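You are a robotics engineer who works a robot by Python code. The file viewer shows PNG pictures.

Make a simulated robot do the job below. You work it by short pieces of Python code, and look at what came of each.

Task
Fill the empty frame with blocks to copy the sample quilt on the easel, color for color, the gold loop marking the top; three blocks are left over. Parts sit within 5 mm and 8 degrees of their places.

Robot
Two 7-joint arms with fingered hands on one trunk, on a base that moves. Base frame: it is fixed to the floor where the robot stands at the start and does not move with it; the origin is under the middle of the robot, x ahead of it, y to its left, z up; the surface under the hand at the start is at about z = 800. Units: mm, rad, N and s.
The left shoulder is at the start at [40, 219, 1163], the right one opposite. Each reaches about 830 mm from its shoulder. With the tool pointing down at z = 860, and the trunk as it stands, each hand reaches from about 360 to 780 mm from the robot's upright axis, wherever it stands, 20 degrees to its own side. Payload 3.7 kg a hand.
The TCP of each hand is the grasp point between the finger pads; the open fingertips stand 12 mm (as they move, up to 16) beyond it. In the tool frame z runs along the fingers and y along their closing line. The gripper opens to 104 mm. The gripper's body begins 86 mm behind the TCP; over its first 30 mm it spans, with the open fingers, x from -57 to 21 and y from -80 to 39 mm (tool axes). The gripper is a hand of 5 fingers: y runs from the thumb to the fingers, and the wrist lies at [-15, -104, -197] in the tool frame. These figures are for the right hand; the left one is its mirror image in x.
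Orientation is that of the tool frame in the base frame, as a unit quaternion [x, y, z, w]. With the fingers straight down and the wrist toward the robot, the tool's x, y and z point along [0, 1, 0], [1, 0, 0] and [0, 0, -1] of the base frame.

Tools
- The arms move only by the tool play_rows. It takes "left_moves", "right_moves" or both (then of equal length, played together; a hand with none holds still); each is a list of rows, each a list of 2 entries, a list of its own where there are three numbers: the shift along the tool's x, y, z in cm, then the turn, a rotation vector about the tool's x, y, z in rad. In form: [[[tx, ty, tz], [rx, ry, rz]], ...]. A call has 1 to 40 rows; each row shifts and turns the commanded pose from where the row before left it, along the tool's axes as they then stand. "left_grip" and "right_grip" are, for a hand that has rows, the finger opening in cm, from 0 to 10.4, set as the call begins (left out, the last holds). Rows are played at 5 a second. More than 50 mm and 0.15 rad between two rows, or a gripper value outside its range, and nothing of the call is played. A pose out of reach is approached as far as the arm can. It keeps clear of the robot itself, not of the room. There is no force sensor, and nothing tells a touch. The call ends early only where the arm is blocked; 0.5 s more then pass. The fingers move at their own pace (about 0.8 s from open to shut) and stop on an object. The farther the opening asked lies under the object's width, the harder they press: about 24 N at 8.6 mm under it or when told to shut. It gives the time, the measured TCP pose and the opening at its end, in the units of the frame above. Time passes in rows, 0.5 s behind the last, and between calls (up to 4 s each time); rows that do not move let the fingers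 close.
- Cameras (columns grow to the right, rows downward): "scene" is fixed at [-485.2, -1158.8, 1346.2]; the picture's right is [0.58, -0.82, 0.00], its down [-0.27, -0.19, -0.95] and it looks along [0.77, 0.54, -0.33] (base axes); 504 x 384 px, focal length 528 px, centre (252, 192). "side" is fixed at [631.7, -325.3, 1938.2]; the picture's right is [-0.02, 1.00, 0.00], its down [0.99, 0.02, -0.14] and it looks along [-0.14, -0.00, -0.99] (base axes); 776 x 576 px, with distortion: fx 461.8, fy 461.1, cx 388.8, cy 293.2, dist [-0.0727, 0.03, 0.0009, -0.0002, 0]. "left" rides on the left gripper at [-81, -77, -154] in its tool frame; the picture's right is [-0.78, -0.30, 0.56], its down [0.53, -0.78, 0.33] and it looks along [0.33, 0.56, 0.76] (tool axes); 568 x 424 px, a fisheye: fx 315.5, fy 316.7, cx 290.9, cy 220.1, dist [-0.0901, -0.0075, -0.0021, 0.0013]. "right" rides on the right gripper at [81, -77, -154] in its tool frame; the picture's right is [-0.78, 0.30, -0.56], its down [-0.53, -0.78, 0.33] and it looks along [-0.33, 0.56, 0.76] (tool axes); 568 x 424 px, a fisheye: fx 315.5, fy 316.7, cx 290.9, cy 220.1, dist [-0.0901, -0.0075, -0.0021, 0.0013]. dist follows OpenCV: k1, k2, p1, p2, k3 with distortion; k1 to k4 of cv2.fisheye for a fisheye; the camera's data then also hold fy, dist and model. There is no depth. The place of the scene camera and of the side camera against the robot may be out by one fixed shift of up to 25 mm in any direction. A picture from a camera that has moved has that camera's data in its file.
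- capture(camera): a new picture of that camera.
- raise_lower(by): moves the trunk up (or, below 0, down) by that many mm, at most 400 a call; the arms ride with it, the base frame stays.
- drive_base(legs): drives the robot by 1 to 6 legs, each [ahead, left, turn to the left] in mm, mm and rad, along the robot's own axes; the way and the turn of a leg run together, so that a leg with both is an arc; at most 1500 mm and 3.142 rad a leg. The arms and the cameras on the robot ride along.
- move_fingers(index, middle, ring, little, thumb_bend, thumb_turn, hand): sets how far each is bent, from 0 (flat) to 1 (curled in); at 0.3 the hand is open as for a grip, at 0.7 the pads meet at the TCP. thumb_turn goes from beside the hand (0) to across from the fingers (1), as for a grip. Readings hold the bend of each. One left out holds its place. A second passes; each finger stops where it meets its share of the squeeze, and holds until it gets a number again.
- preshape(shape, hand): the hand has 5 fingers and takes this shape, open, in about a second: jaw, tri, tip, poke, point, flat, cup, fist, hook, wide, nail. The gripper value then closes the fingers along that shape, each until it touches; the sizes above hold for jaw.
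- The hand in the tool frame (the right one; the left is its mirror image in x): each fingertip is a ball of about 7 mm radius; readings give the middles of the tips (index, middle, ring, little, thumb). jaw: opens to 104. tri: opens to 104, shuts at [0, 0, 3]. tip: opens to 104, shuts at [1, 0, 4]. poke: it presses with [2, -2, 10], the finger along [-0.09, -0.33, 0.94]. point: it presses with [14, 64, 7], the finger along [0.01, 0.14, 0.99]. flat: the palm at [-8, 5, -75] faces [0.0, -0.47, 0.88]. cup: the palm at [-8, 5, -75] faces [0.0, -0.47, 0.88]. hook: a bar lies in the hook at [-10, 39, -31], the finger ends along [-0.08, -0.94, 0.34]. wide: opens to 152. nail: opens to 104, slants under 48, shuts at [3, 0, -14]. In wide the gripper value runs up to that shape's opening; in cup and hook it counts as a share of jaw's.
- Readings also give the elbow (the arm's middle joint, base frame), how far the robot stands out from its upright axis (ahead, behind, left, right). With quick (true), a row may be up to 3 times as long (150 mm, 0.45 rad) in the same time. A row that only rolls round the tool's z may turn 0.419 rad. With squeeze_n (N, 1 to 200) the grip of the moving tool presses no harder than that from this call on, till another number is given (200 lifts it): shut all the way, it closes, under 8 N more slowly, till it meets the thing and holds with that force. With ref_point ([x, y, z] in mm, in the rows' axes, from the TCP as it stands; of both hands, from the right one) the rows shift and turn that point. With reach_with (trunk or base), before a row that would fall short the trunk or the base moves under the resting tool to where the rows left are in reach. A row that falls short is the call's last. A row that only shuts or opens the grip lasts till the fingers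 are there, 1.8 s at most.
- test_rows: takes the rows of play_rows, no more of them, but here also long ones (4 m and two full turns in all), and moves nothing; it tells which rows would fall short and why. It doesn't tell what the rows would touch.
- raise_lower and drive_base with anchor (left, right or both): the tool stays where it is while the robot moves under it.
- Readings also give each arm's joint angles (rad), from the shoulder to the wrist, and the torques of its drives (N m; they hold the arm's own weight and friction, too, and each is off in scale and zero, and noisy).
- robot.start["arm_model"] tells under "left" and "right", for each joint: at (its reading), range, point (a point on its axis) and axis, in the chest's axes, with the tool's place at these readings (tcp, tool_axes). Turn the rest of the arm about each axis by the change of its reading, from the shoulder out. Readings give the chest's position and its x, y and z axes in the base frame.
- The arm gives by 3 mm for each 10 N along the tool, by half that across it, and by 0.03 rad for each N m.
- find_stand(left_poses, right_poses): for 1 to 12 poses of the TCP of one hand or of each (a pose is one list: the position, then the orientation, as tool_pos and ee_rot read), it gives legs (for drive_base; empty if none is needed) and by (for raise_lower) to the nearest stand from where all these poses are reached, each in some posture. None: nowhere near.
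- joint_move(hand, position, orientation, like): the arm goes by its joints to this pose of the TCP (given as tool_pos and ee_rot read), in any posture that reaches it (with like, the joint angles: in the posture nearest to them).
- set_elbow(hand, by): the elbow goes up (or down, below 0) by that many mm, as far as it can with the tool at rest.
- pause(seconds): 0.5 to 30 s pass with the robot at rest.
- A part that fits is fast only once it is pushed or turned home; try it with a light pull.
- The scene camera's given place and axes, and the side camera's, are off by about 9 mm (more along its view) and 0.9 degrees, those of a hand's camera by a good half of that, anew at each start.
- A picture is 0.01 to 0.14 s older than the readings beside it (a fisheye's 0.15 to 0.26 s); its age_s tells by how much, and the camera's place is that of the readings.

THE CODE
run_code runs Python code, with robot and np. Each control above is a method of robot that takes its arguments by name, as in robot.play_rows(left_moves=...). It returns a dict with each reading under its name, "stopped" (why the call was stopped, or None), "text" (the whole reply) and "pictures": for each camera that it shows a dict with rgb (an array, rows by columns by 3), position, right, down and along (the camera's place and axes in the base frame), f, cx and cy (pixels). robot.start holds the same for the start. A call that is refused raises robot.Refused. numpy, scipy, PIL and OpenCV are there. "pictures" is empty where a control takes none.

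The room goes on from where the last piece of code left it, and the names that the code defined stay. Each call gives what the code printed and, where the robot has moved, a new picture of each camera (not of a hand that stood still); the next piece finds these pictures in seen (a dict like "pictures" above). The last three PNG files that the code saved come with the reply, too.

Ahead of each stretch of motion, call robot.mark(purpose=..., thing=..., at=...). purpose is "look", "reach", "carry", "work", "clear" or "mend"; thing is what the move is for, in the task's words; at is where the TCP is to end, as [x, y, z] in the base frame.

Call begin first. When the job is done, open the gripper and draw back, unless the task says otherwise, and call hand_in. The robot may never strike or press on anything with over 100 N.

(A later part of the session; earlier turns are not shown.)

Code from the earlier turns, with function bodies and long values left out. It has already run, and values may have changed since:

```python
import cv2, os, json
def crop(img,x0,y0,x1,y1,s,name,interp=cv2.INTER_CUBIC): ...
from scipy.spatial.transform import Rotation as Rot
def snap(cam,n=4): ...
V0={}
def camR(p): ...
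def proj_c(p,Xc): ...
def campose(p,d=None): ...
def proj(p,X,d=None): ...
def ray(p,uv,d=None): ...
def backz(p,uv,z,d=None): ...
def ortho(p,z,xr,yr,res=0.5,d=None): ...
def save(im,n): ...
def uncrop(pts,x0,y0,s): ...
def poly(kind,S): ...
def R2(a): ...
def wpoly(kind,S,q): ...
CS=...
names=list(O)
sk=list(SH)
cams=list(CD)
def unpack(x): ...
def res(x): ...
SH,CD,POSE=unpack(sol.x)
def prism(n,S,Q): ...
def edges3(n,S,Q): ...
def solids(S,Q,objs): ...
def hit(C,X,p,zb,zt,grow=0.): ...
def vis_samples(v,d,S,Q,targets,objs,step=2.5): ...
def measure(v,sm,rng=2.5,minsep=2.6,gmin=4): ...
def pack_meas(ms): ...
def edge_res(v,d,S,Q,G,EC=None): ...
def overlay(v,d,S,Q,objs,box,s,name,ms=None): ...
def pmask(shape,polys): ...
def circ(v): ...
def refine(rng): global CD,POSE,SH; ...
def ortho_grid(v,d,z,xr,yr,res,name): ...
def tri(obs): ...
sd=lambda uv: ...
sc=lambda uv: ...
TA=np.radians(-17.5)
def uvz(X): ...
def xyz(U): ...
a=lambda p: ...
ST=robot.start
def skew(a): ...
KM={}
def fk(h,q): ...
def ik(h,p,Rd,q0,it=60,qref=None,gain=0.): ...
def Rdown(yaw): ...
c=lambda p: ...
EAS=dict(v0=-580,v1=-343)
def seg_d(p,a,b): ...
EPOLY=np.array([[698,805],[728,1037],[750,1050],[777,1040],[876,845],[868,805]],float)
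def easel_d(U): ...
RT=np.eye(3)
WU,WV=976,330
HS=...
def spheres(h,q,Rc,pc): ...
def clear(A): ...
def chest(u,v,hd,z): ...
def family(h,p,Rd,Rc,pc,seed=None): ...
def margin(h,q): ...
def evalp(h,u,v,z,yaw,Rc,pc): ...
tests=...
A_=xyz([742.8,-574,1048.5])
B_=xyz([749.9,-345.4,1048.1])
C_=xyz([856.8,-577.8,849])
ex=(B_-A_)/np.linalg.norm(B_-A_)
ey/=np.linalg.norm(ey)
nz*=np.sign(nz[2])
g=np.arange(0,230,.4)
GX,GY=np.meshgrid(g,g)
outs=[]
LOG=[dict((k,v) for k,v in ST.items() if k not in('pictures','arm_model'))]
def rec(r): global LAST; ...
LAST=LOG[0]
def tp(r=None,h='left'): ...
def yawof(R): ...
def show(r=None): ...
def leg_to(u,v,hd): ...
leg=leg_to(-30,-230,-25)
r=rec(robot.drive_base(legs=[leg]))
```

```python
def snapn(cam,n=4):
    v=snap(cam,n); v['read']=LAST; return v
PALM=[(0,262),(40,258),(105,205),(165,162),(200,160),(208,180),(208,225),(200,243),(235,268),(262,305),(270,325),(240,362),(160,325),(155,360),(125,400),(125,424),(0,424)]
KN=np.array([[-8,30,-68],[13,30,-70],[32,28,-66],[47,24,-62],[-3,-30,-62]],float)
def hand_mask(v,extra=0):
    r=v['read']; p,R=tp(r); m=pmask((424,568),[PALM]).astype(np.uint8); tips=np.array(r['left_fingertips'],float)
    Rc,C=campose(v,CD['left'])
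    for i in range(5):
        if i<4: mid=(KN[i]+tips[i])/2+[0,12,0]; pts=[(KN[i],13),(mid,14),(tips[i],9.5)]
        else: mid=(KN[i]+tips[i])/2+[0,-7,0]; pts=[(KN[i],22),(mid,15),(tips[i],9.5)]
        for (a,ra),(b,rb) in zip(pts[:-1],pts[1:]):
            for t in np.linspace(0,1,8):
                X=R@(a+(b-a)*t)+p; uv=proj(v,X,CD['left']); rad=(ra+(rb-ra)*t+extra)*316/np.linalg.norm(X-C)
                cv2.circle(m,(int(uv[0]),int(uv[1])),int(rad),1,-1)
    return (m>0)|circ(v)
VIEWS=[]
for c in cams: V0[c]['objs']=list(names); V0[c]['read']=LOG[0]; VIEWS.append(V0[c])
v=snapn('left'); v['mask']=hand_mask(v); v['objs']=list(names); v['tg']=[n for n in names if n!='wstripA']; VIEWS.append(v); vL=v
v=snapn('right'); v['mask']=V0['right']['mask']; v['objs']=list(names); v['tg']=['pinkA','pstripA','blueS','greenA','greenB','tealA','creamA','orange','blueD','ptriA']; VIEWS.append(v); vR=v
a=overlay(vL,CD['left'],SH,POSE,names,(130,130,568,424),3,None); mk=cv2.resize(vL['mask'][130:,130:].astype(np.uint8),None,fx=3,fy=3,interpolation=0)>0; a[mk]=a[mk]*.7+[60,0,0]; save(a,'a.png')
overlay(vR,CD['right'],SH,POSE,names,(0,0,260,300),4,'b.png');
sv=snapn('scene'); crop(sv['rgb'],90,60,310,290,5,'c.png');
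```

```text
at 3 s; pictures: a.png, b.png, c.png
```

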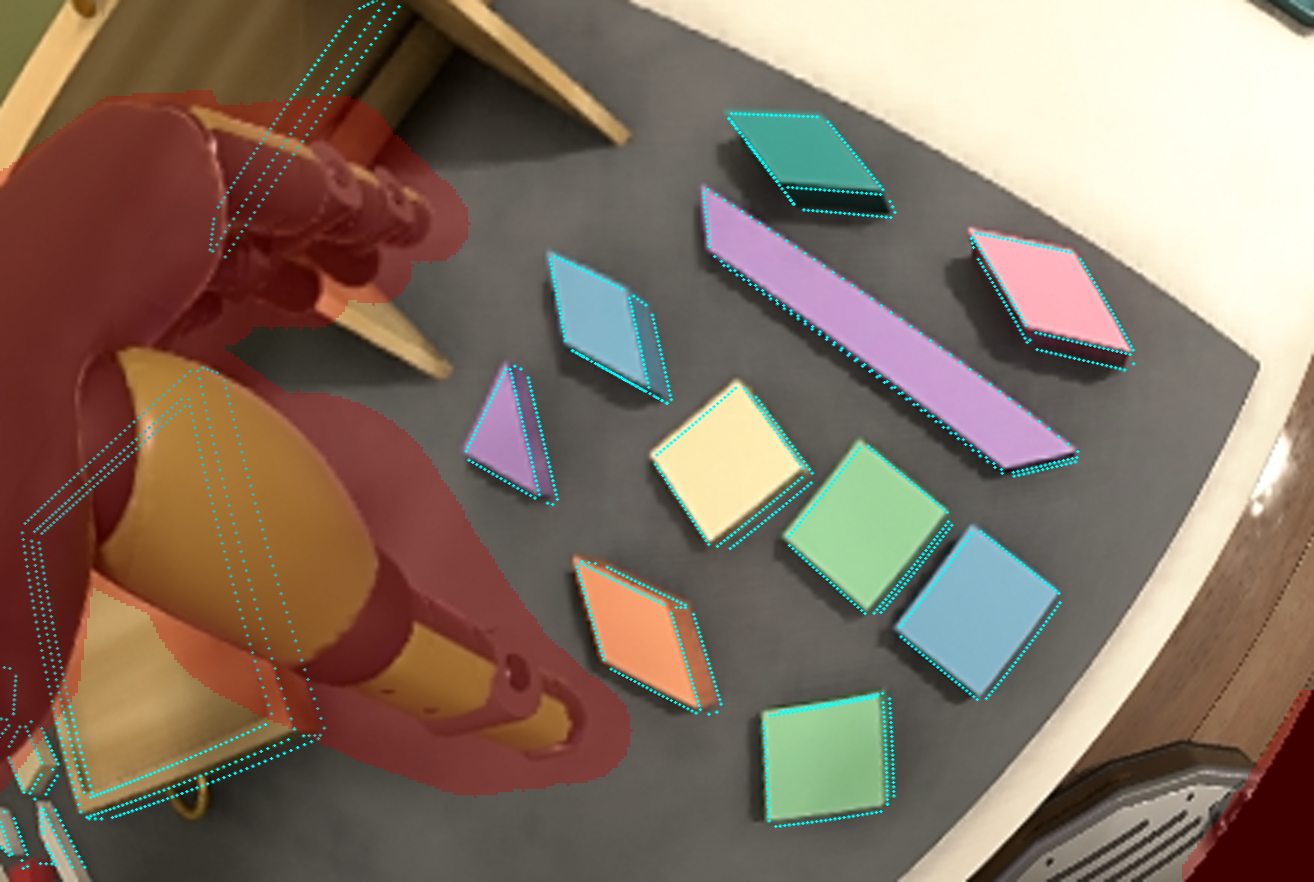

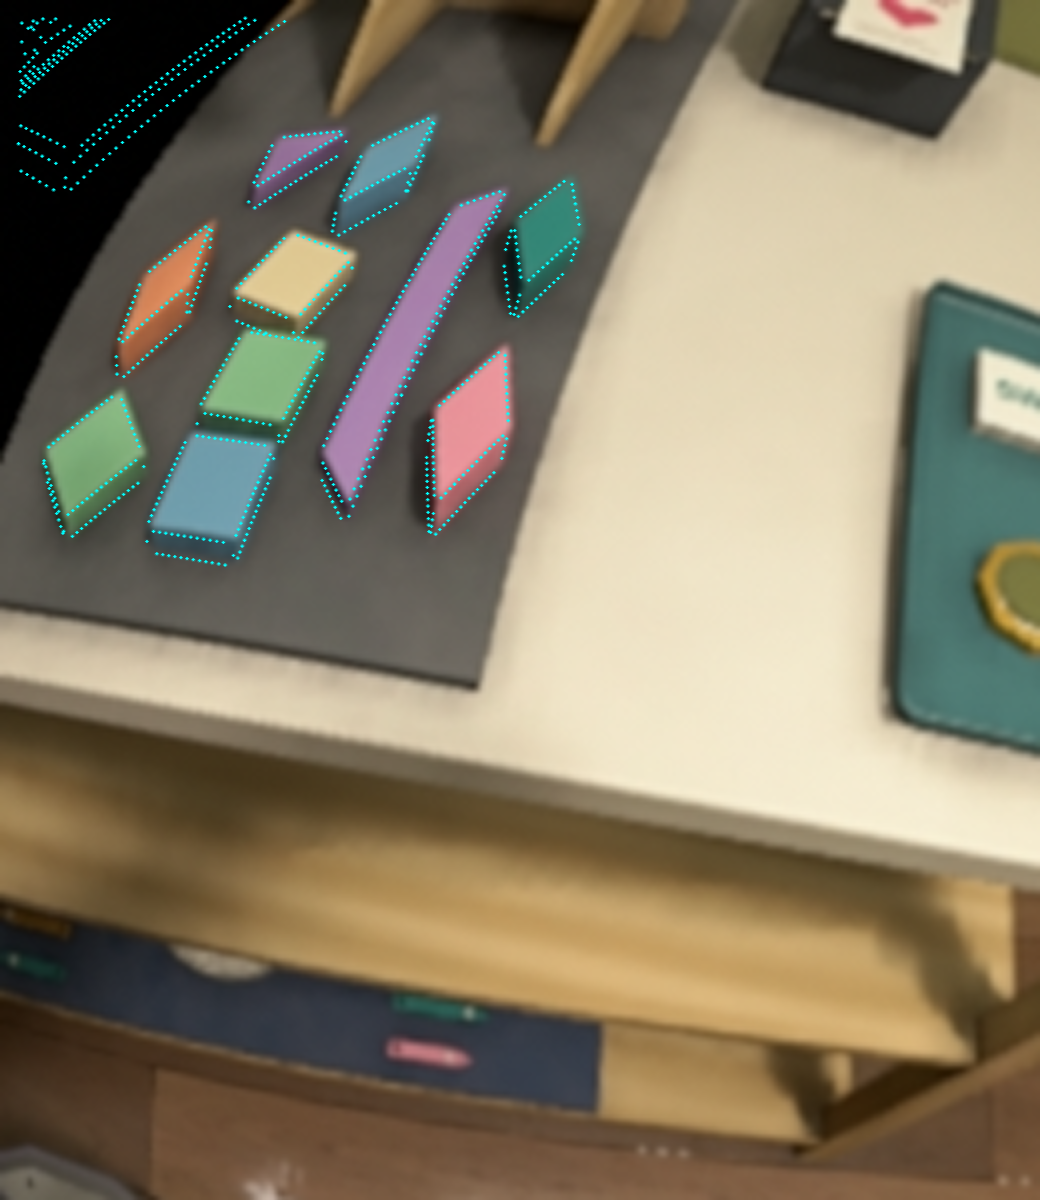

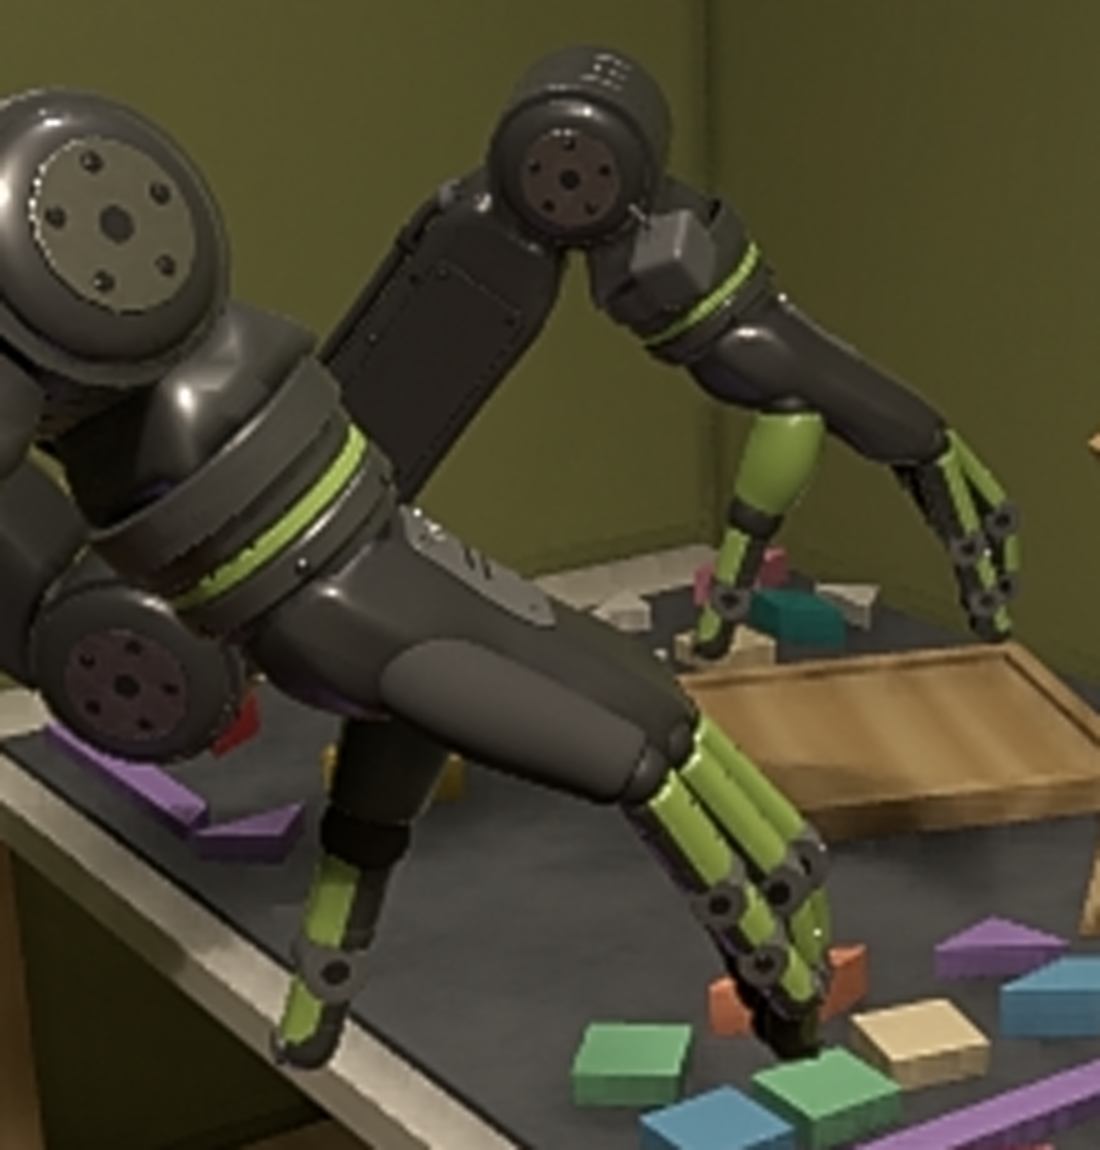

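```python
from scipy.sparse import lil_matrix
PALM=[(0,262),(40,258),(105,205),(165,162),(200,160),(208,180),(208,225),(200,243),(215,255),(200,335),(160,325),(155,360),(125,400),(125,424),(0,424)]
KN=np.array([[-8,28,-66],[13,30,-70],[32,28,-66],[47,24,-62],[0,-32,-62]],float)
def hand_mask(v,extra=0):
    r=v['read']; p,R=tp(r); m=pmask((424,568),[PALM]).astype(np.uint8); tips=np.array(r['left_fingertips'],float)
    Rc,C=campose(v,CD['left'])
    for i in range(5):
        if i<4: mid=(KN[i]+tips[i])/2+[0,7+max(0,(59-tips[i][1]))*.2,0]; pts=[(KN[i],12),(mid,11.5),(tips[i],9)]
        else: mid=(KN[i]+tips[i])/2+[0,-2-max(0,59+tips[i][1])*.15,0]; pts=[(np.array([0,-28,-85.]),17),(KN[i]+[0,(tips[i][1]+59)*.15,0],16),(mid,12),(tips[i],9)]
        for (a,ra),(b,rb) in zip(pts[:-1],pts[1:]):
            for t in np.linspace(0,1,8):
                X=R@(a+(b-a)*t)+p; uv=proj(v,X,CD['left']); rad=(ra+(rb-ra)*t+extra)*316/np.linalg.norm(X-C)
                cv2.circle(m,(int(uv[0]),int(uv[1])),int(rad),1,-1)
    return (m>0)|circ(v)
vL['mask']=hand_mask(vL)
VS=np.r_[[.3]*3,[.0012]*3]
def vd(v): return CD[v['cam']]+v.get('dv',np.zeros(6))
TIPOBS=[]
def bundle(rng=1.5,views=None,verbose=True,fixshape=False,nfev=8):
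    global SH,CD
    views=views or VIEWS
    G=[pack_meas(measure(v,vis_samples(v,vd(v),SH,POSE,v.get('tg',v['objs']),v['objs']),rng)) for v in views]
    ob=[n for n in POSE if any(n in g for g in G)]; hv=[i for i,v in enumerate(views) if v['cam'] in('left','right')]
    ns=len(sk); o0=ns+24; v0=o0+3*len(ob)
    x1=np.r_[[SH[k] for k in sk],np.concatenate([CD[c] for c in cams]),np.concatenate([POSE[n][:3] for n in ob]),np.concatenate([views[i].get('dv',np.zeros(6)) for i in hv])]
    def un(x):
        return dict(zip(sk,x[:ns])),{c:x[ns+6*j:ns+6*j+6] for j,c in enumerate(cams)},{n:x[o0+3*j:o0+3*j+3] for j,n in enumerate(ob)},{i:x[v0+6*j:v0+6*j+6] for j,i in enumerate(hv)}
    ps=np.r_[[5.]+[.001 if fixshape else 3.]*(ns-1),np.concatenate([CS[c] for c in cams]),np.tile([5,5,.1],len(ob)),np.tile(VS,len(hv))]
    pm=x1.copy(); pm[ns:o0]=0; pm[v0:]=0
    def res(x):
        S,C,Q,D=un(x); EC={n:edges3(n,S,Q) for n in ob}
        r=[edge_res(v,C[v['cam']]+D.get(i,0),S,Q,G[i],EC)/.4 for i,v in enumerate(views)]
        return np.concatenate(r)
    def tres(x):
        C=un(x)[1]; return np.concatenate([np.zeros(0)]+[(proj(v,X,C['left'])-u).ravel()/s for v,X,u,s in TIPOBS])
    rows=[];i0=0; own=[]
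    for i,g in enumerate(G):
        for n,a in g.items(): own+= [(i,ob.index(n))]*len(a[0])
    own=np.array(own); x=x1.copy()
    for it in range(nfev):
        r=res(x); J=np.zeros((len(r),len(x)))
        for k in range(o0):
            e=np.zeros(len(x)); e[k]=1e-4; J[:,k]=(res(x+e)-r)/1e-4
        for k in range(3):
            e=np.zeros(len(x)); e[o0+k:v0:3]=1e-4; J[np.arange(len(r)),o0+3*own[:,1]+k]=(res(x+e)-r)/1e-4
        for j,i in enumerate(hv):
            c=ns+6*cams.index(views[i]['cam']); m=own[:,0]==i; J[m,v0+6*j:v0+6*j+6]=J[m,c:c+6]
        w=1/(1+r**2); H=J.T@(J*w[:,None])+np.diag(1/ps**2); g=J.T@(w*r)+(x-pm)/ps**2
        if TIPOBS:
            rt=tres(x); Jt=np.zeros((len(rt),len(x))); c=ns+6*cams.index('left')
            for k in range(c,c+6): e=np.zeros(len(x)); e[k]=1e-4; Jt[:,k]=(tres(x+e)-rt)/1e-4
            H+=Jt.T@Jt; g+=Jt.T@rt
        dx=-np.linalg.solve(H,g); x=x+dx
        if np.abs(dx).max()<.01: break
    SH,CD,Q,D=un(x); POSE.update(Q)
    for i in hv: views[i]['dv']=D[i]
    if verbose:
        r=res(x)*.4; cv=np.sqrt(np.diag(np.linalg.inv(H)))
        print({k:round(float(v),2) for k,v in SH.items()}); print(' med',[round(float(np.median(np.abs(r[own[:,0]==i]))),2) for i in range(len(views))],'left',CD['left'][:3].round(2),(CD['left'][3:]*1000).round(1),'sd z0',cv[0].round(2),'frame',POSE['frame'][:2].round(2),np.degrees(POSE['frame'][2]).round(2))
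vL['tg']=['pinkA','pstripA','blueS','greenA','greenB','tealA','creamA','orange','blueD','ptriA','frame']
for rng in(3,2,1.5): bundle(rng)
print([ (v['dv'][:3].round(2),(v['dv'][3:]*1000).round(1)) for v in VIEWS if 'dv' in v])
def tipdraw(v,box,s,name,rad=7):
    c=crop(v['rgb'],*box,s,name); c=np.clip(255*(c/255.)**.7,0,255).astype(np.uint8); p,R=tp(v['read']); d=vd(v); C=campose(v,d)[1]
    for t in v['read']['left_fingertips']:
        X=R@np.array(t)+p; a=X-C; a/=np.linalg.norm(a); e1=np.cross(a,[0,0,1]); e1/=np.linalg.norm(e1); e2=np.cross(a,e1)
        for th in np.arange(0,6.28,.25):
            q=(proj(v,X+rad*(np.cos(th)*e1+np.sin(th)*e2),d)-box[:2]+.5)*s-.5; cv2.circle(c,(int(q[0]),int(q[1])),1,(0,255,255),-1)
    save(c,name)
tipdraw(V0['left'],(170,160,340,400),5,'a.png'); tipdraw(sv,(200,120,310,200),10,'b.png')
```

```text
{'z0': 806.37, 'sd': 45.75, 'hd': 23.04, 'ss': 45.98, 'hs': 14.75, 'st': 46.02, 'ht': 15.01, 'L': 202.62, 'w': 22.13, 'hb': 10.87, 'Fo': 229.52, 'Fi': 204.56, 'hf': 21.53, 'ff': 14.65}
 med [0.07, 0.08, 0.09, 0.1, 0.1, 0.09] left [1.79 0.03 2.19] [-0.9 -3.4  3.3] sd z0 2.21 frame [ 698.49 -370.03] -38.83
{'z0': 806.21, 'sd': 45.76, 'hd': 23.17, 'ss': 45.97, 'hs': 14.86, 'st': 46.05, 'ht': 15.12, 'L': 202.65, 'w': 22.14, 'hb': 11.02, 'Fo': 229.55, 'Fi': 204.48, 'hf': 21.59, 'ff': 14.94}
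 med [0.07, 0.07, 0.09, 0.09, 0.1, 0.08] left [ 1.9  -0.03  2.17] [-1.  -3.4  3.3] sd z0 2.21 frame [ 698.5  -370.18] -38.82
{'z0': 806.15, 'sd': 45.77, 'hd': 23.15, 'ss': 45.97, 'hs': 14.85, 'st': 46.05, 'ht': 15.11, 'L': 202.65, 'w': 22.14, 'hb': 11.0, 'Fo': 229.55, 'Fi': 204.64, 'hf': 21.65, 'ff': 14.72}
 med [0.07, 0.07, 0.09, 0.09, 0.09, 0.09] left [ 1.98 -0.12  2.2 ] [-0.9 -3.5  3.1] sd z0 2.21 frame [ 698.47 -370.31] -38.84
[(array([0.14, 0.  , 0.16]), array([-0.2,  0.7, -1.4])), (array([-0.04,  0.01, -0.01]), array([-0.2,  0.2,  0.1])), (array([-0.13, -0.  , -0.14]), array([ 0.2, -0.8,  1.5])), (array([ 0.06,  0.01, -0.01]), array([-0.1, -0. , -0.3]))]
at 3 s; pictures: a.png, b.png
```

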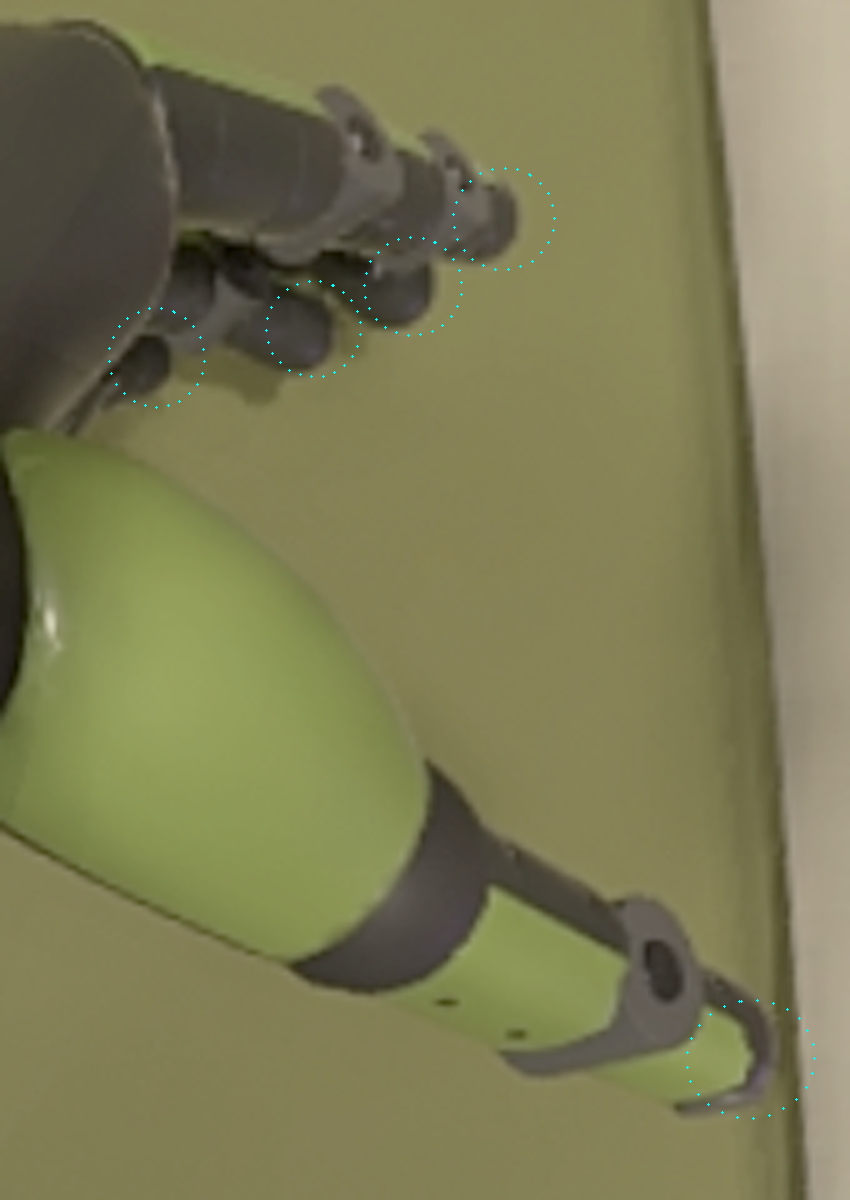

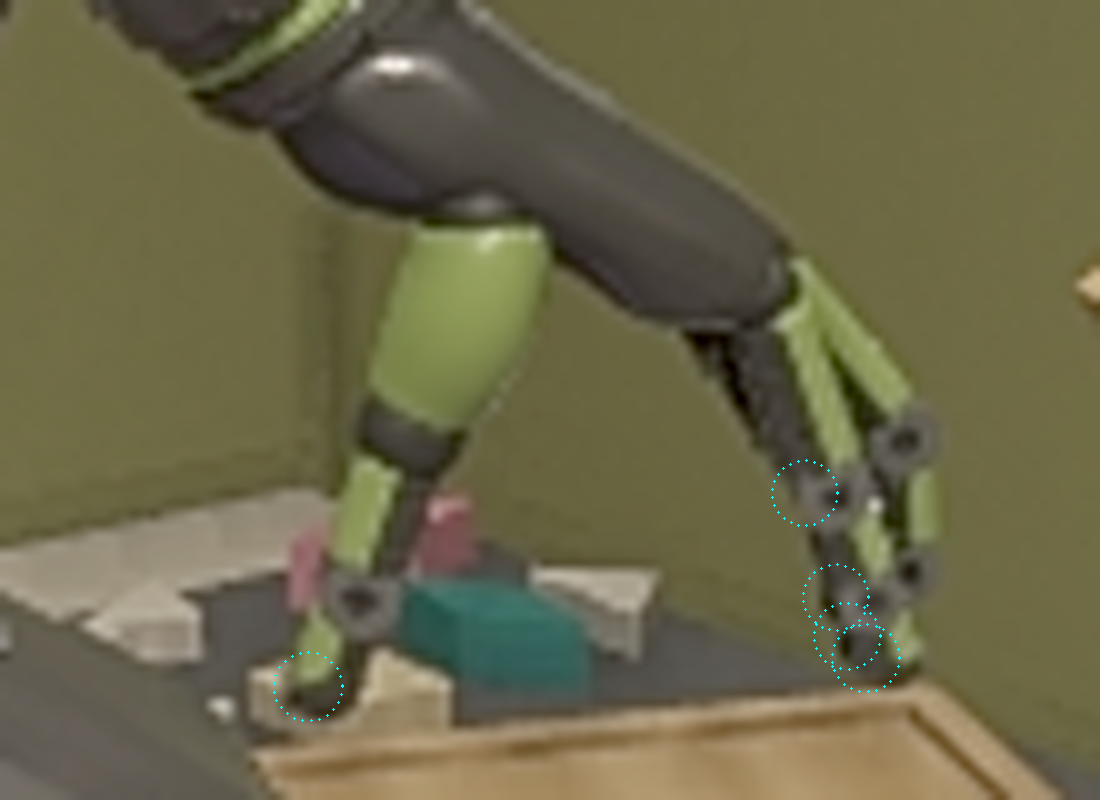

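```python
v=V0['left']; p,R=tp(v['read']); tips=np.array(v['read']['left_fingertips'])
TIPOBS=[(v,tips[[0,1,2,4]]@R.T+p,uncrop([(474,220),(389,286),(291,330),(721,1056)],170,160,5),1.5)]
for rng in(1.5,1.5): bundle(rng)
print(proj(v,TIPOBS[0][1],CD['left'])-TIPOBS[0][2])
tipdraw(sv,(200,120,310,200),10,'b.png')
r=rec(robot.preshape(shape='tri',hand='left')); show()
```

```text
{'z0': 803.4, 'sd': 45.75, 'hd': 23.14, 'ss': 45.96, 'hs': 14.84, 'st': 46.03, 'ht': 15.11, 'L': 202.58, 'w': 22.13, 'hb': 10.99, 'Fo': 229.49, 'Fi': 204.41, 'hf': 21.54, 'ff': 14.93}
 med [0.07, 0.07, 0.09, 0.09, 0.1, 0.09] left [4.88 0.43 3.69] [-2.  -4.   2.1] sd z0 1.12 frame [ 697.57 -371.8 ] -38.92
{'z0': 803.9, 'sd': 45.74, 'hd': 23.14, 'ss': 45.94, 'hs': 14.85, 'st': 46.03, 'ht': 15.1, 'L': 202.52, 'w': 22.12, 'hb': 11.0, 'Fo': 229.41, 'Fi': 204.55, 'hf': 21.64, 'ff': 14.57}
 med [0.07, 0.07, 0.09, 0.09, 0.09, 0.09] left [5.07 0.26 3.05] [-2.2 -4.2  1.6] sd z0 1.12 frame [ 696.93 -372.33] -38.96
[[ 1.228 -0.486]
 [ 0.181 -0.145]
 [ 0.003 -0.364]
 [ 0.343  1.146]]
t 3.7 stopped None | tcp [ 372.3 -564.3 1010.1] uvz [ 524.8 -426.2 1010.1] yaw -24.85 tilt [ 0.2  -0.16] w 102.1
  q [ 0.94 -0.15 -0.31  1.54 -0.05 -1.86  0.33] elbow [ 313. -207.  992.] base [ -29. -230.] -25.0 chest z 1161.9 {'far': 384, 'left': 319, 'easel': 137, 'table': 97}
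  tips [[-8.6, 58.4, 3.1], [8.9, 59.5, 4.0], [24.7, -7.0, -51.8], [36.5, -8.9, -56.6], [-0.5, -59.0, 2.4]] [0.31, 0.3, 0.93, 0.93, 0.3, 0.97]
at 4 s; pictures: scene, side, b.png
```

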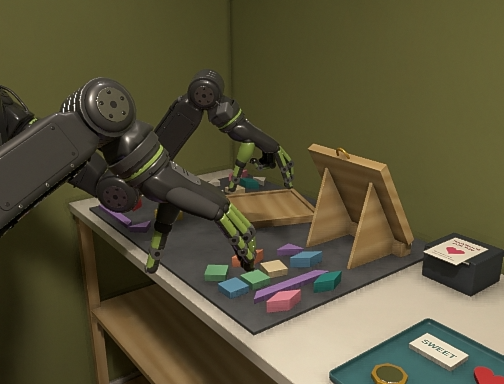

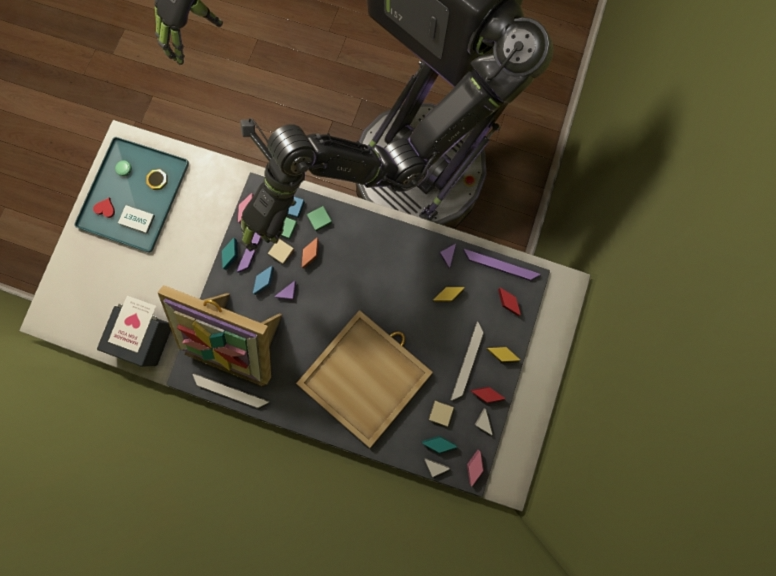

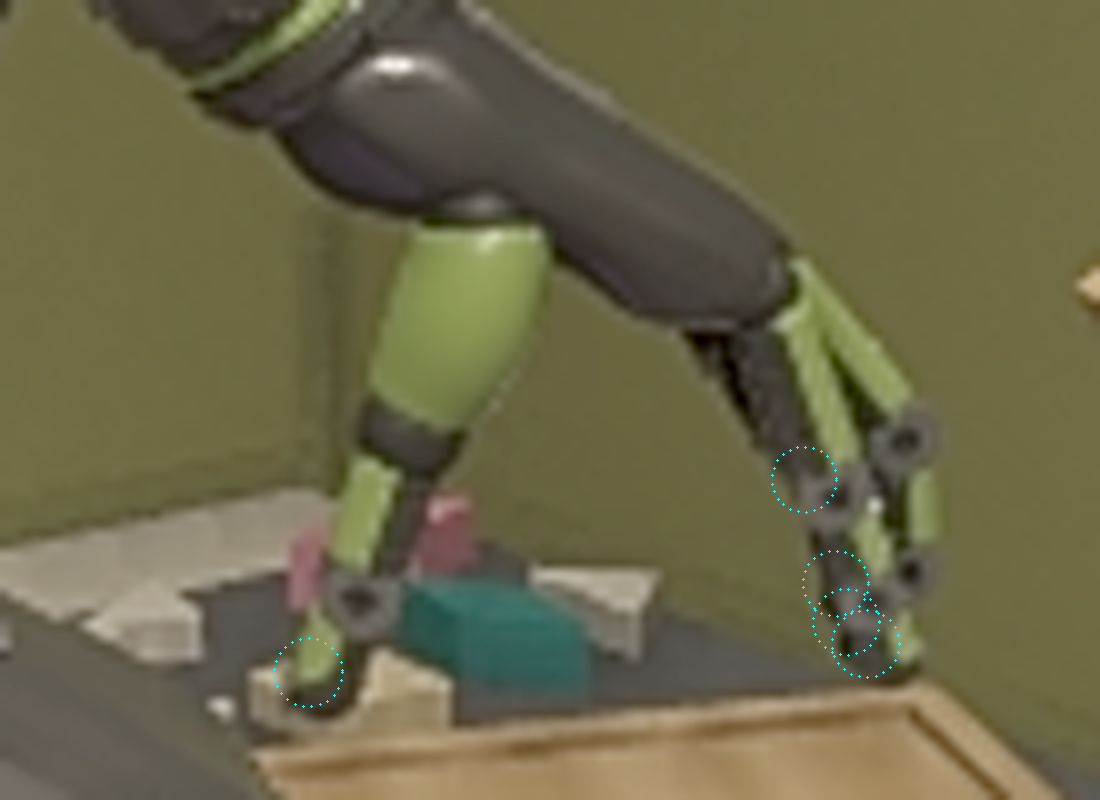

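```python
v2=snapn('left')
for v in (V0['left'],vL,v2):
    p,R=tp(v['read']); Rc=camR(v); print(v['position'],R.T@(v['position']-p),(Rot.from_matrix(R.T@Rc.T).as_rotvec()*1000).round(1))
print(seen['scene'].keys(), seen.keys())
v2['mask']=hand_mask(v2); v2['objs']=list(names); v2['tg']=vL['tg']
g=lambda v:cv2.cvtColor(v['avg'],cv2.COLOR_RGB2GRAY)[140:410,320:540]
print(cv2.phaseCorrelate(g(vL),g(v2)))
sv2=snapn('scene'); tipdraw(sv2,(200,120,310,200),10,'b.png'); tipdraw(v2,(150,150,350,400),5,'a.png')
print(LAST['text'])
```

```text
[ 509.9  -26.1 1163.8] [ -82.082  -76.618 -154.208] [ -672.7  -670.8 -2507.9]
[ 258.9 -575.4 1163.4] [ -81.335  -75.987 -154.465] [ -674.4  -671.5 -2508.1]
[ 259.  -573.4 1164. ] [ -82.526  -78.036 -153.963] [ -671.2  -671.1 -2507.4]
dict_keys(['position', 'right', 'down', 'along', 'f', 'cx', 'cy', 'age_s', 'rgb']) dict_keys(['scene', 'right', 'left', 'side'])
((-0.6013384078313635, 0.5936657939045915), 1.0451096490302694)
clock: 3.7
left_tool_pos: [372.3, -564.3, 1010.1]
left_ee_rot: [0.915, 0.404, 0.001, -0.002]
left_width: 102.1
left_shape: tri
left_bend: [0.31, 0.3, 0.93, 0.93, 0.3, 0.97]
left_fingertips: [[-8.6, 58.4, 3.1], [8.9, 59.5, 4.0], [24.7, -7.0, -51.8], [36.5, -8.9, -56.6], [-0.5, -59.0, 2.4]]
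left_joint angles: [0.937, -0.15, -0.311, 1.536, -0.052, -1.861, 0.326]
left_joint torques: [15.96, -1.94, 0.66, 4.61, -0.05, 0.72, 0.07]
left_elbow: [236.0, -291.8, 992.5]
right_tool_pos: [-22.5, -740.2, 1044.7]
right_ee_rot: [0.915, 0.403, 0.0, -0.001]
right_width: 103.8
right_shape: jaw
right_bend: [0.3, 0.3, 0.3, 0.3, 0.3, 0.97]
right_fingertips: [[5.3, 58.0, 3.0], [-10.3, 59.1, 4.4], [-27.5, 59.1, 0.4], [-43.7, 57.2, -19.1], [0.2, -59.5, 1.6]]
right_joint angles: [0.897, 1.4, -0.524, 2.213, -1.866, 1.461, -2.417]
right_joint torques: [7.9, 5.91, 5.96, -0.18, -0.45, -0.74, 0.1]
right_elbow: [-384.7, -668.0, 1137.1]
trunk travel left (down, up): [-400.0, 71.0]
robot x, y, heading: [-97.3, -210.5, -0.742]
stands out: [663.0, 344.0, 278.0, 604.0]
chest position: [-100.6, -213.7, 1161.9]
chest axes: [[0.7388, -0.674, -0.0019], [0.674, 0.7388, 0.0019], [0.0001, -0.0027, 1.0]]
at 4 s; pictures: b.png, a.png
```

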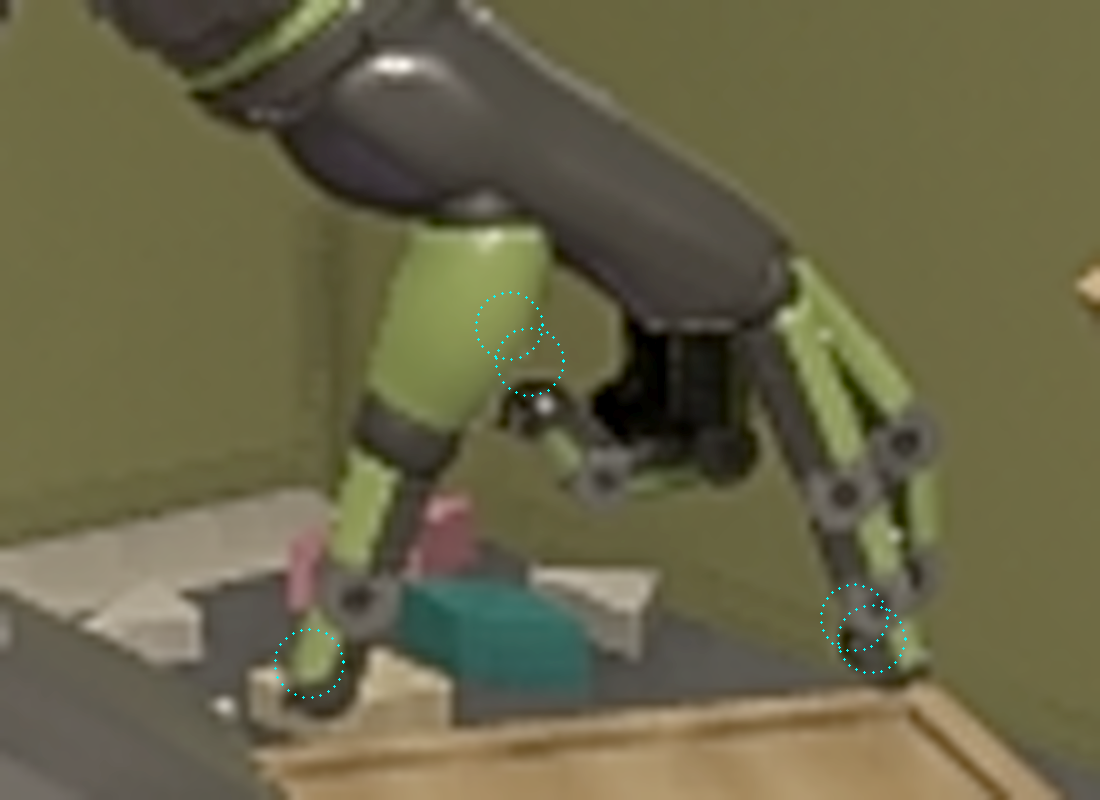

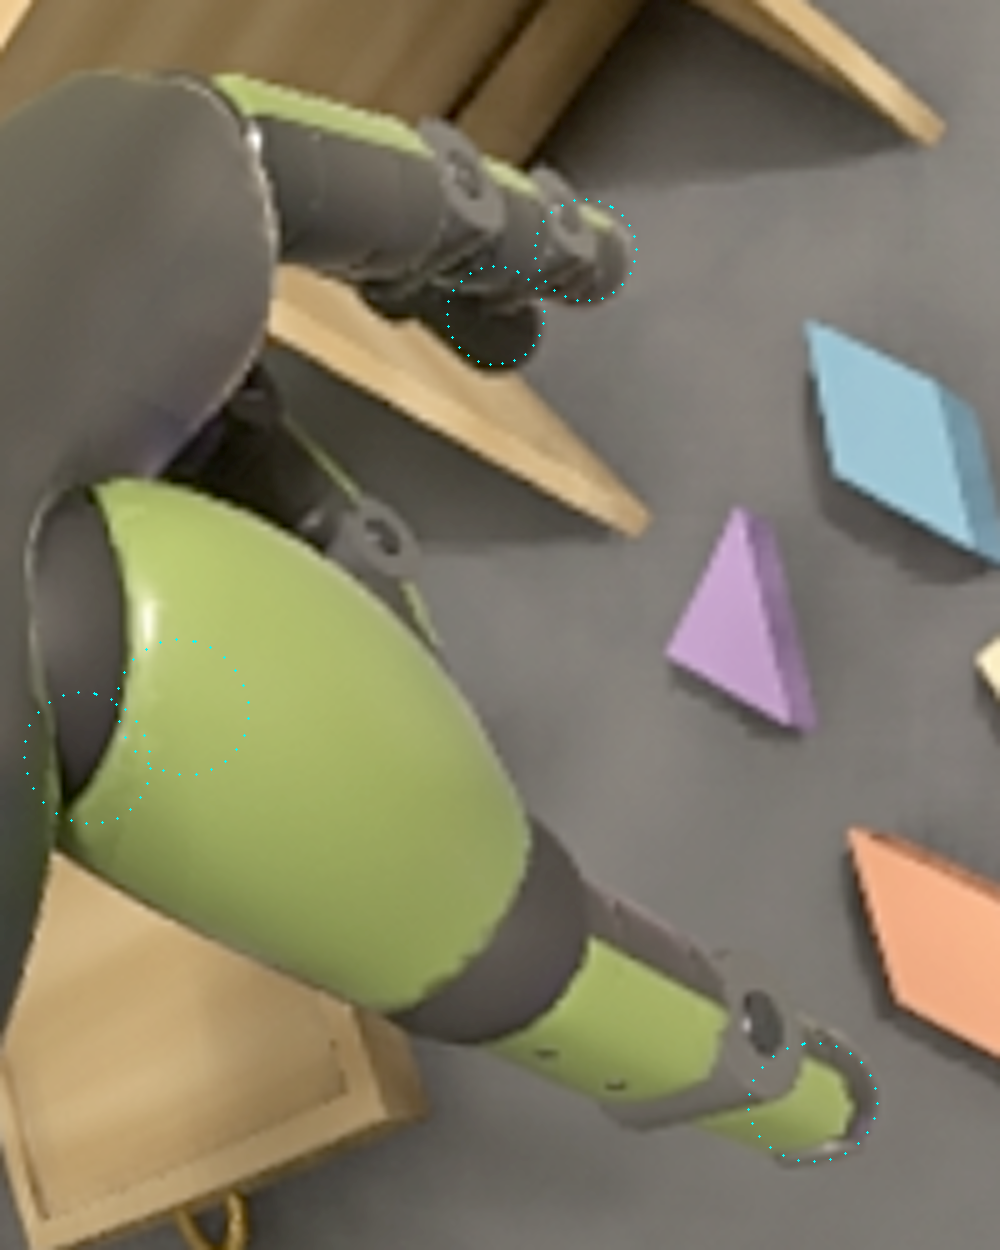

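```python
MP=np.array([-81.3,-77.,-154.2]); MR=Rot.from_rotvec([-.6728,-.6711,-2.5078]).as_matrix()  # cam axes in tool frame
MSAMP=[]
def fuse(v):
    if v.get('fused'): return v
    p,R=tp(v['read']); Rc=camR(v); MSAMP.append((R.T@(v['position']-p),Rot.from_matrix(R.T@Rc.T).as_rotvec()))
    v['position']=.5*(v['position']+p+R@MP); v['fused']=True; return v
for v in (V0['left'],vL,v2): fuse(v)
VS=np.r_[[.6]*3,[.0012]*3]
def toolof(v):
    """best estimate of the tool pose for a left view (nominal camera moved by the per-view delta)"""
    Rc,C=campose(v,v.get('dv',np.zeros(6))); R=Rc.T@MR.T; return C-R@MP,R
def hand_mask(v,extra=0):
    r=v['read']; p,R=toolof(v); m=pmask((424,568),[PALM]).astype(np.uint8); tips=np.array(r['left_fingertips'],float); d=vd(v)
    Rc,C=campose(v,d)
    for i in range(5):
        if i<4 and tips[i][2]<-35: pts=[(KN[i],12),(KN[i]+[-3,-3,32],11),(np.array([tips[i][0],3,-32]),10),(tips[i],9)]
        elif i<4: mid=(KN[i]+tips[i])/2+[0,(3 if i==0 else 7)+max(0,(59-tips[i][1]))*.15,0]; pts=[(KN[i],12),(mid,11.5),(tips[i],8.8)]
        else: mid=(KN[i]+tips[i])/2+[0,-2-max(0,59+tips[i][1])*.15,0]; pts=[(np.array([0,-28,-85.]),17),(KN[i]+[0,(tips[i][1]+59)*.15,0],16),(mid,12),(tips[i],8.8)]
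        for (a,ra),(b,rb) in zip(pts[:-1],pts[1:]):
            for t in np.linspace(0,1,8):
                X=R@(a+(b-a)*t)+p; uv=proj(v,X,d); rad=(ra+(rb-ra)*t+extra)*316/np.linalg.norm(X-C)
                cv2.circle(m,(int(uv[0]),int(uv[1])),int(rad),1,-1)
    return (m>0)|circ(v)
def look(n=3):
    v=fuse(snapn('left',n)); v['mask']=hand_mask(v); return v
def make_path(p0,R0,way,vmax=42.,wmax=.135,amax=16.,round_=25.,vend=None,wrot=None):
    """way: list of (p,R); returns smooth list of poses, one per row"""
    Ps=[np.array(p0,float)]+[np.array(w[0],float) for w in way]; Rs=[R0]+[w[1] for w in way]
    k=vmax/wmax; X=[];QQ=[]
    for i in range(len(Ps)-1):
        rv=Rot.from_matrix(Rs[i].T@Rs[i+1]).as_rotvec(); L=max(np.linalg.norm(Ps[i+1]-Ps[i]),k*np.linalg.norm(rv),1e-3); n=max(2,int(L))
        for t in np.arange(n)/n: X.append(Ps[i]+(Ps[i+1]-Ps[i])*t); QQ.append(Rot.from_matrix(Rs[i]@Rot.from_rotvec(rv*t).as_matrix()).as_quat())
    X.append(Ps[-1]); QQ.append(Rot.from_matrix(Rs[-1]).as_quat()); QQ=np.array(QQ)
    for i in range(1,len(QQ)):
        if QQ[i]@QQ[i-1]<0: QQ[i]*=-1
    Y=np.c_[np.array(X),QQ]; n=len(Y); Z=Y.copy()
    if len(way)>1:
        for i in range(n):
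            h=int(min(round_,i*.6,(n-1-i)*.6))
            if h>0: w=np.hanning(2*h+3)[1:-1]; Z[i]=w@Y[i-h:i+h+1]/w.sum()
    Z[:,3:]/=np.linalg.norm(Z[:,3:],axis=1)[:,None]
    ds=np.maximum(np.linalg.norm(np.diff(Z[:,:3],axis=0),axis=1),k*2*np.linalg.norm(np.diff(Z[:,3:],axis=0),axis=1))+1e-9; s=np.r_[0,np.cumsum(ds)]; L=s[-1]
    ae=vend or amax; ss=np.linspace(0,L,400); mid=(ss[1:]+ss[:-1])/2
    vv=np.minimum(vmax,np.minimum(np.sqrt(2*amax*mid),np.sqrt(2*ae*(L-mid)))); T=np.r_[0,np.cumsum(np.diff(ss)/vv)]; N=max(1,int(np.ceil(T[-1])))
    si=np.interp(np.arange(1,N+1)/N*T[-1],T,ss); out=[]
    for a in si:
        z=np.array([np.interp(a,s,Z[:,j]) for j in range(7)]); out.append((z[:3],Rot.from_quat(z[3:]).as_matrix()))
    return out
def to_rows(p0,R0,path):
    rows=[]
    for p,R in path:
        rows.append([[float(a) for a in R0.T@(p-p0)/10],[float(a) for a in Rot.from_matrix(R0.T@R).as_rotvec()]]); p0,R0=p,R
    return rows
ZERO=[[0.,0.,0.],[0.,0.,0.]]
def sim_path(path,r=None):
    r=r or LAST; Rc=np.array(r['chest axes']).T; pc=np.array(r['chest position']); q=np.array(r['left_joint angles']); cl={}; mg=9; allok=True
    for p,R in path:
        q,ok=ik('left',Rc.T@(p-pc),Rc.T@R,q); allok&=ok; mg=min(mg,margin('left',q))
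        for k,x in clear(spheres('left',q,Rc,pc)).items(): cl[k]=min(cl.get(k,999),int(x))
    return allok,round(float(mg),2),cl,q.round(2)
def go(way,start=None,grip=None,test=False,squeeze=None,pre=0,post=0,**kw):
    global GOAL
    p0,R0=start or tp(); path=make_path(p0,R0,way,**kw); rows=[ZERO]*pre+to_rows(p0,R0,path)+[ZERO]*post
    if test:
        print(len(rows),'rows',robot.test_rows(left_moves=rows)['text'].split('\nleft fingertips')[0],sim_path(path)); return
    a=dict(left_moves=rows)
    if grip is not None: a['left_grip']=float(grip)
    if squeeze is not None: a['squeeze_n']=squeeze
    r=rec(robot.play_rows(**a)); GOAL=path[-1]
    if r['stopped']: print('STOPPED',r['text'])
    return r
def Ry(deg): return Rdown(np.radians(deg)+TA)
q=POSE['pstripB']; yw=np.degrees(q[2]-TA)+90
way=[(xyz([500,-120,935]),Ry(-12)),(np.r_[q[:2],862],Ry(yw))]
go(way,start=toolof(v2),test=True,round_=150)
```

```text
16 rows every row is in reach (np.False_, 0.03, {'far': 384, 'left': 170, 'easel': 136, 'table': 34}, array([-0.32,  0.34,  0.89,  2.34,  0.6 , -1.64,  0.03]))
at 4 s; pictures: scene, side
```

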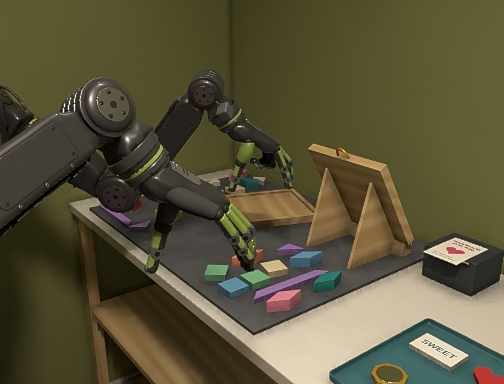

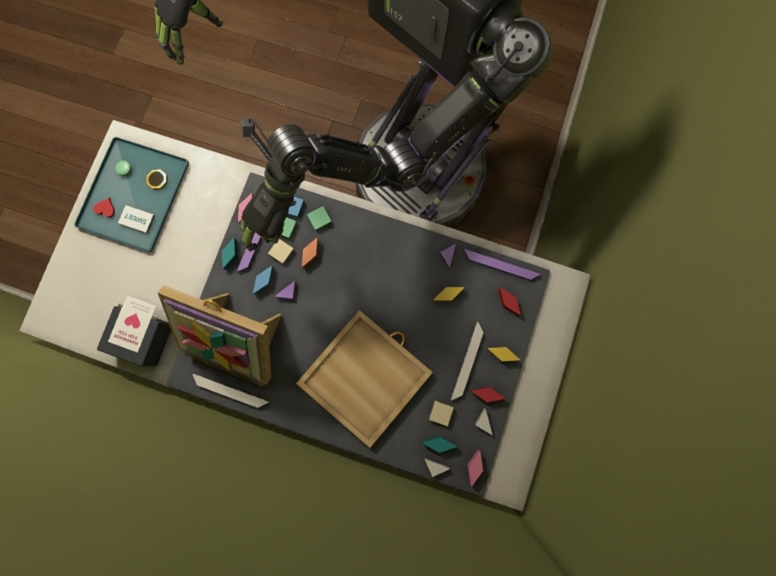

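```python
way=[(xyz([510,-170,915]),Ry(-14)),(np.r_[q[:2],862],Ry(yw))]
robot.mark(purpose='reach',thing='purple border strip',at=[*POSE['pstripB'][:2].round(),818])
go(way,start=toolof(v2),grip=3.6,round_=150); show(); print(GOAL[0])
v=look(); v['objs']=list(names); v['tg']=['pstripB','ptriB','yellowA','redA','yellowB','wstripB','frame']
a=overlay(v,vd(v),SH,POSE,names,(130,0,568,424),3,None); mk=cv2.resize(v['mask'][:,130:].astype(np.uint8),None,fx=3,fy=3,interpolation=0)>0; a[mk]=a[mk]*.8+[40,0,0]; save(a,'a.png')
```

```text
t 7.6 stopped None | tcp [417.1 -41.8 862.1] uvz [410.4  85.6 862.1] yaw 0.51 tilt [-0.23  0.12] w 37.4
  q [-0.52  0.48  0.85  2.34  0.69 -1.48  0.23] elbow [ 54. 151. 918.] base [ -29. -230.] -25.0 chest z 1162.4 {'far': 508, 'left': 111, 'easel': 482, 'table': 173}
  tips [[-8.7, 25.0, 4.1], [9.1, 25.5, 3.3], [24.5, -5.8, -57.0], [35.4, -8.1, -62.5], [-0.3, -26.3, 3.4]] [0.56, 0.57, 0.95, 0.96, 0.55, 1.0]
[416.158 -43.899 862.   ]
at 8 s; pictures: scene, left, side, a.png
```

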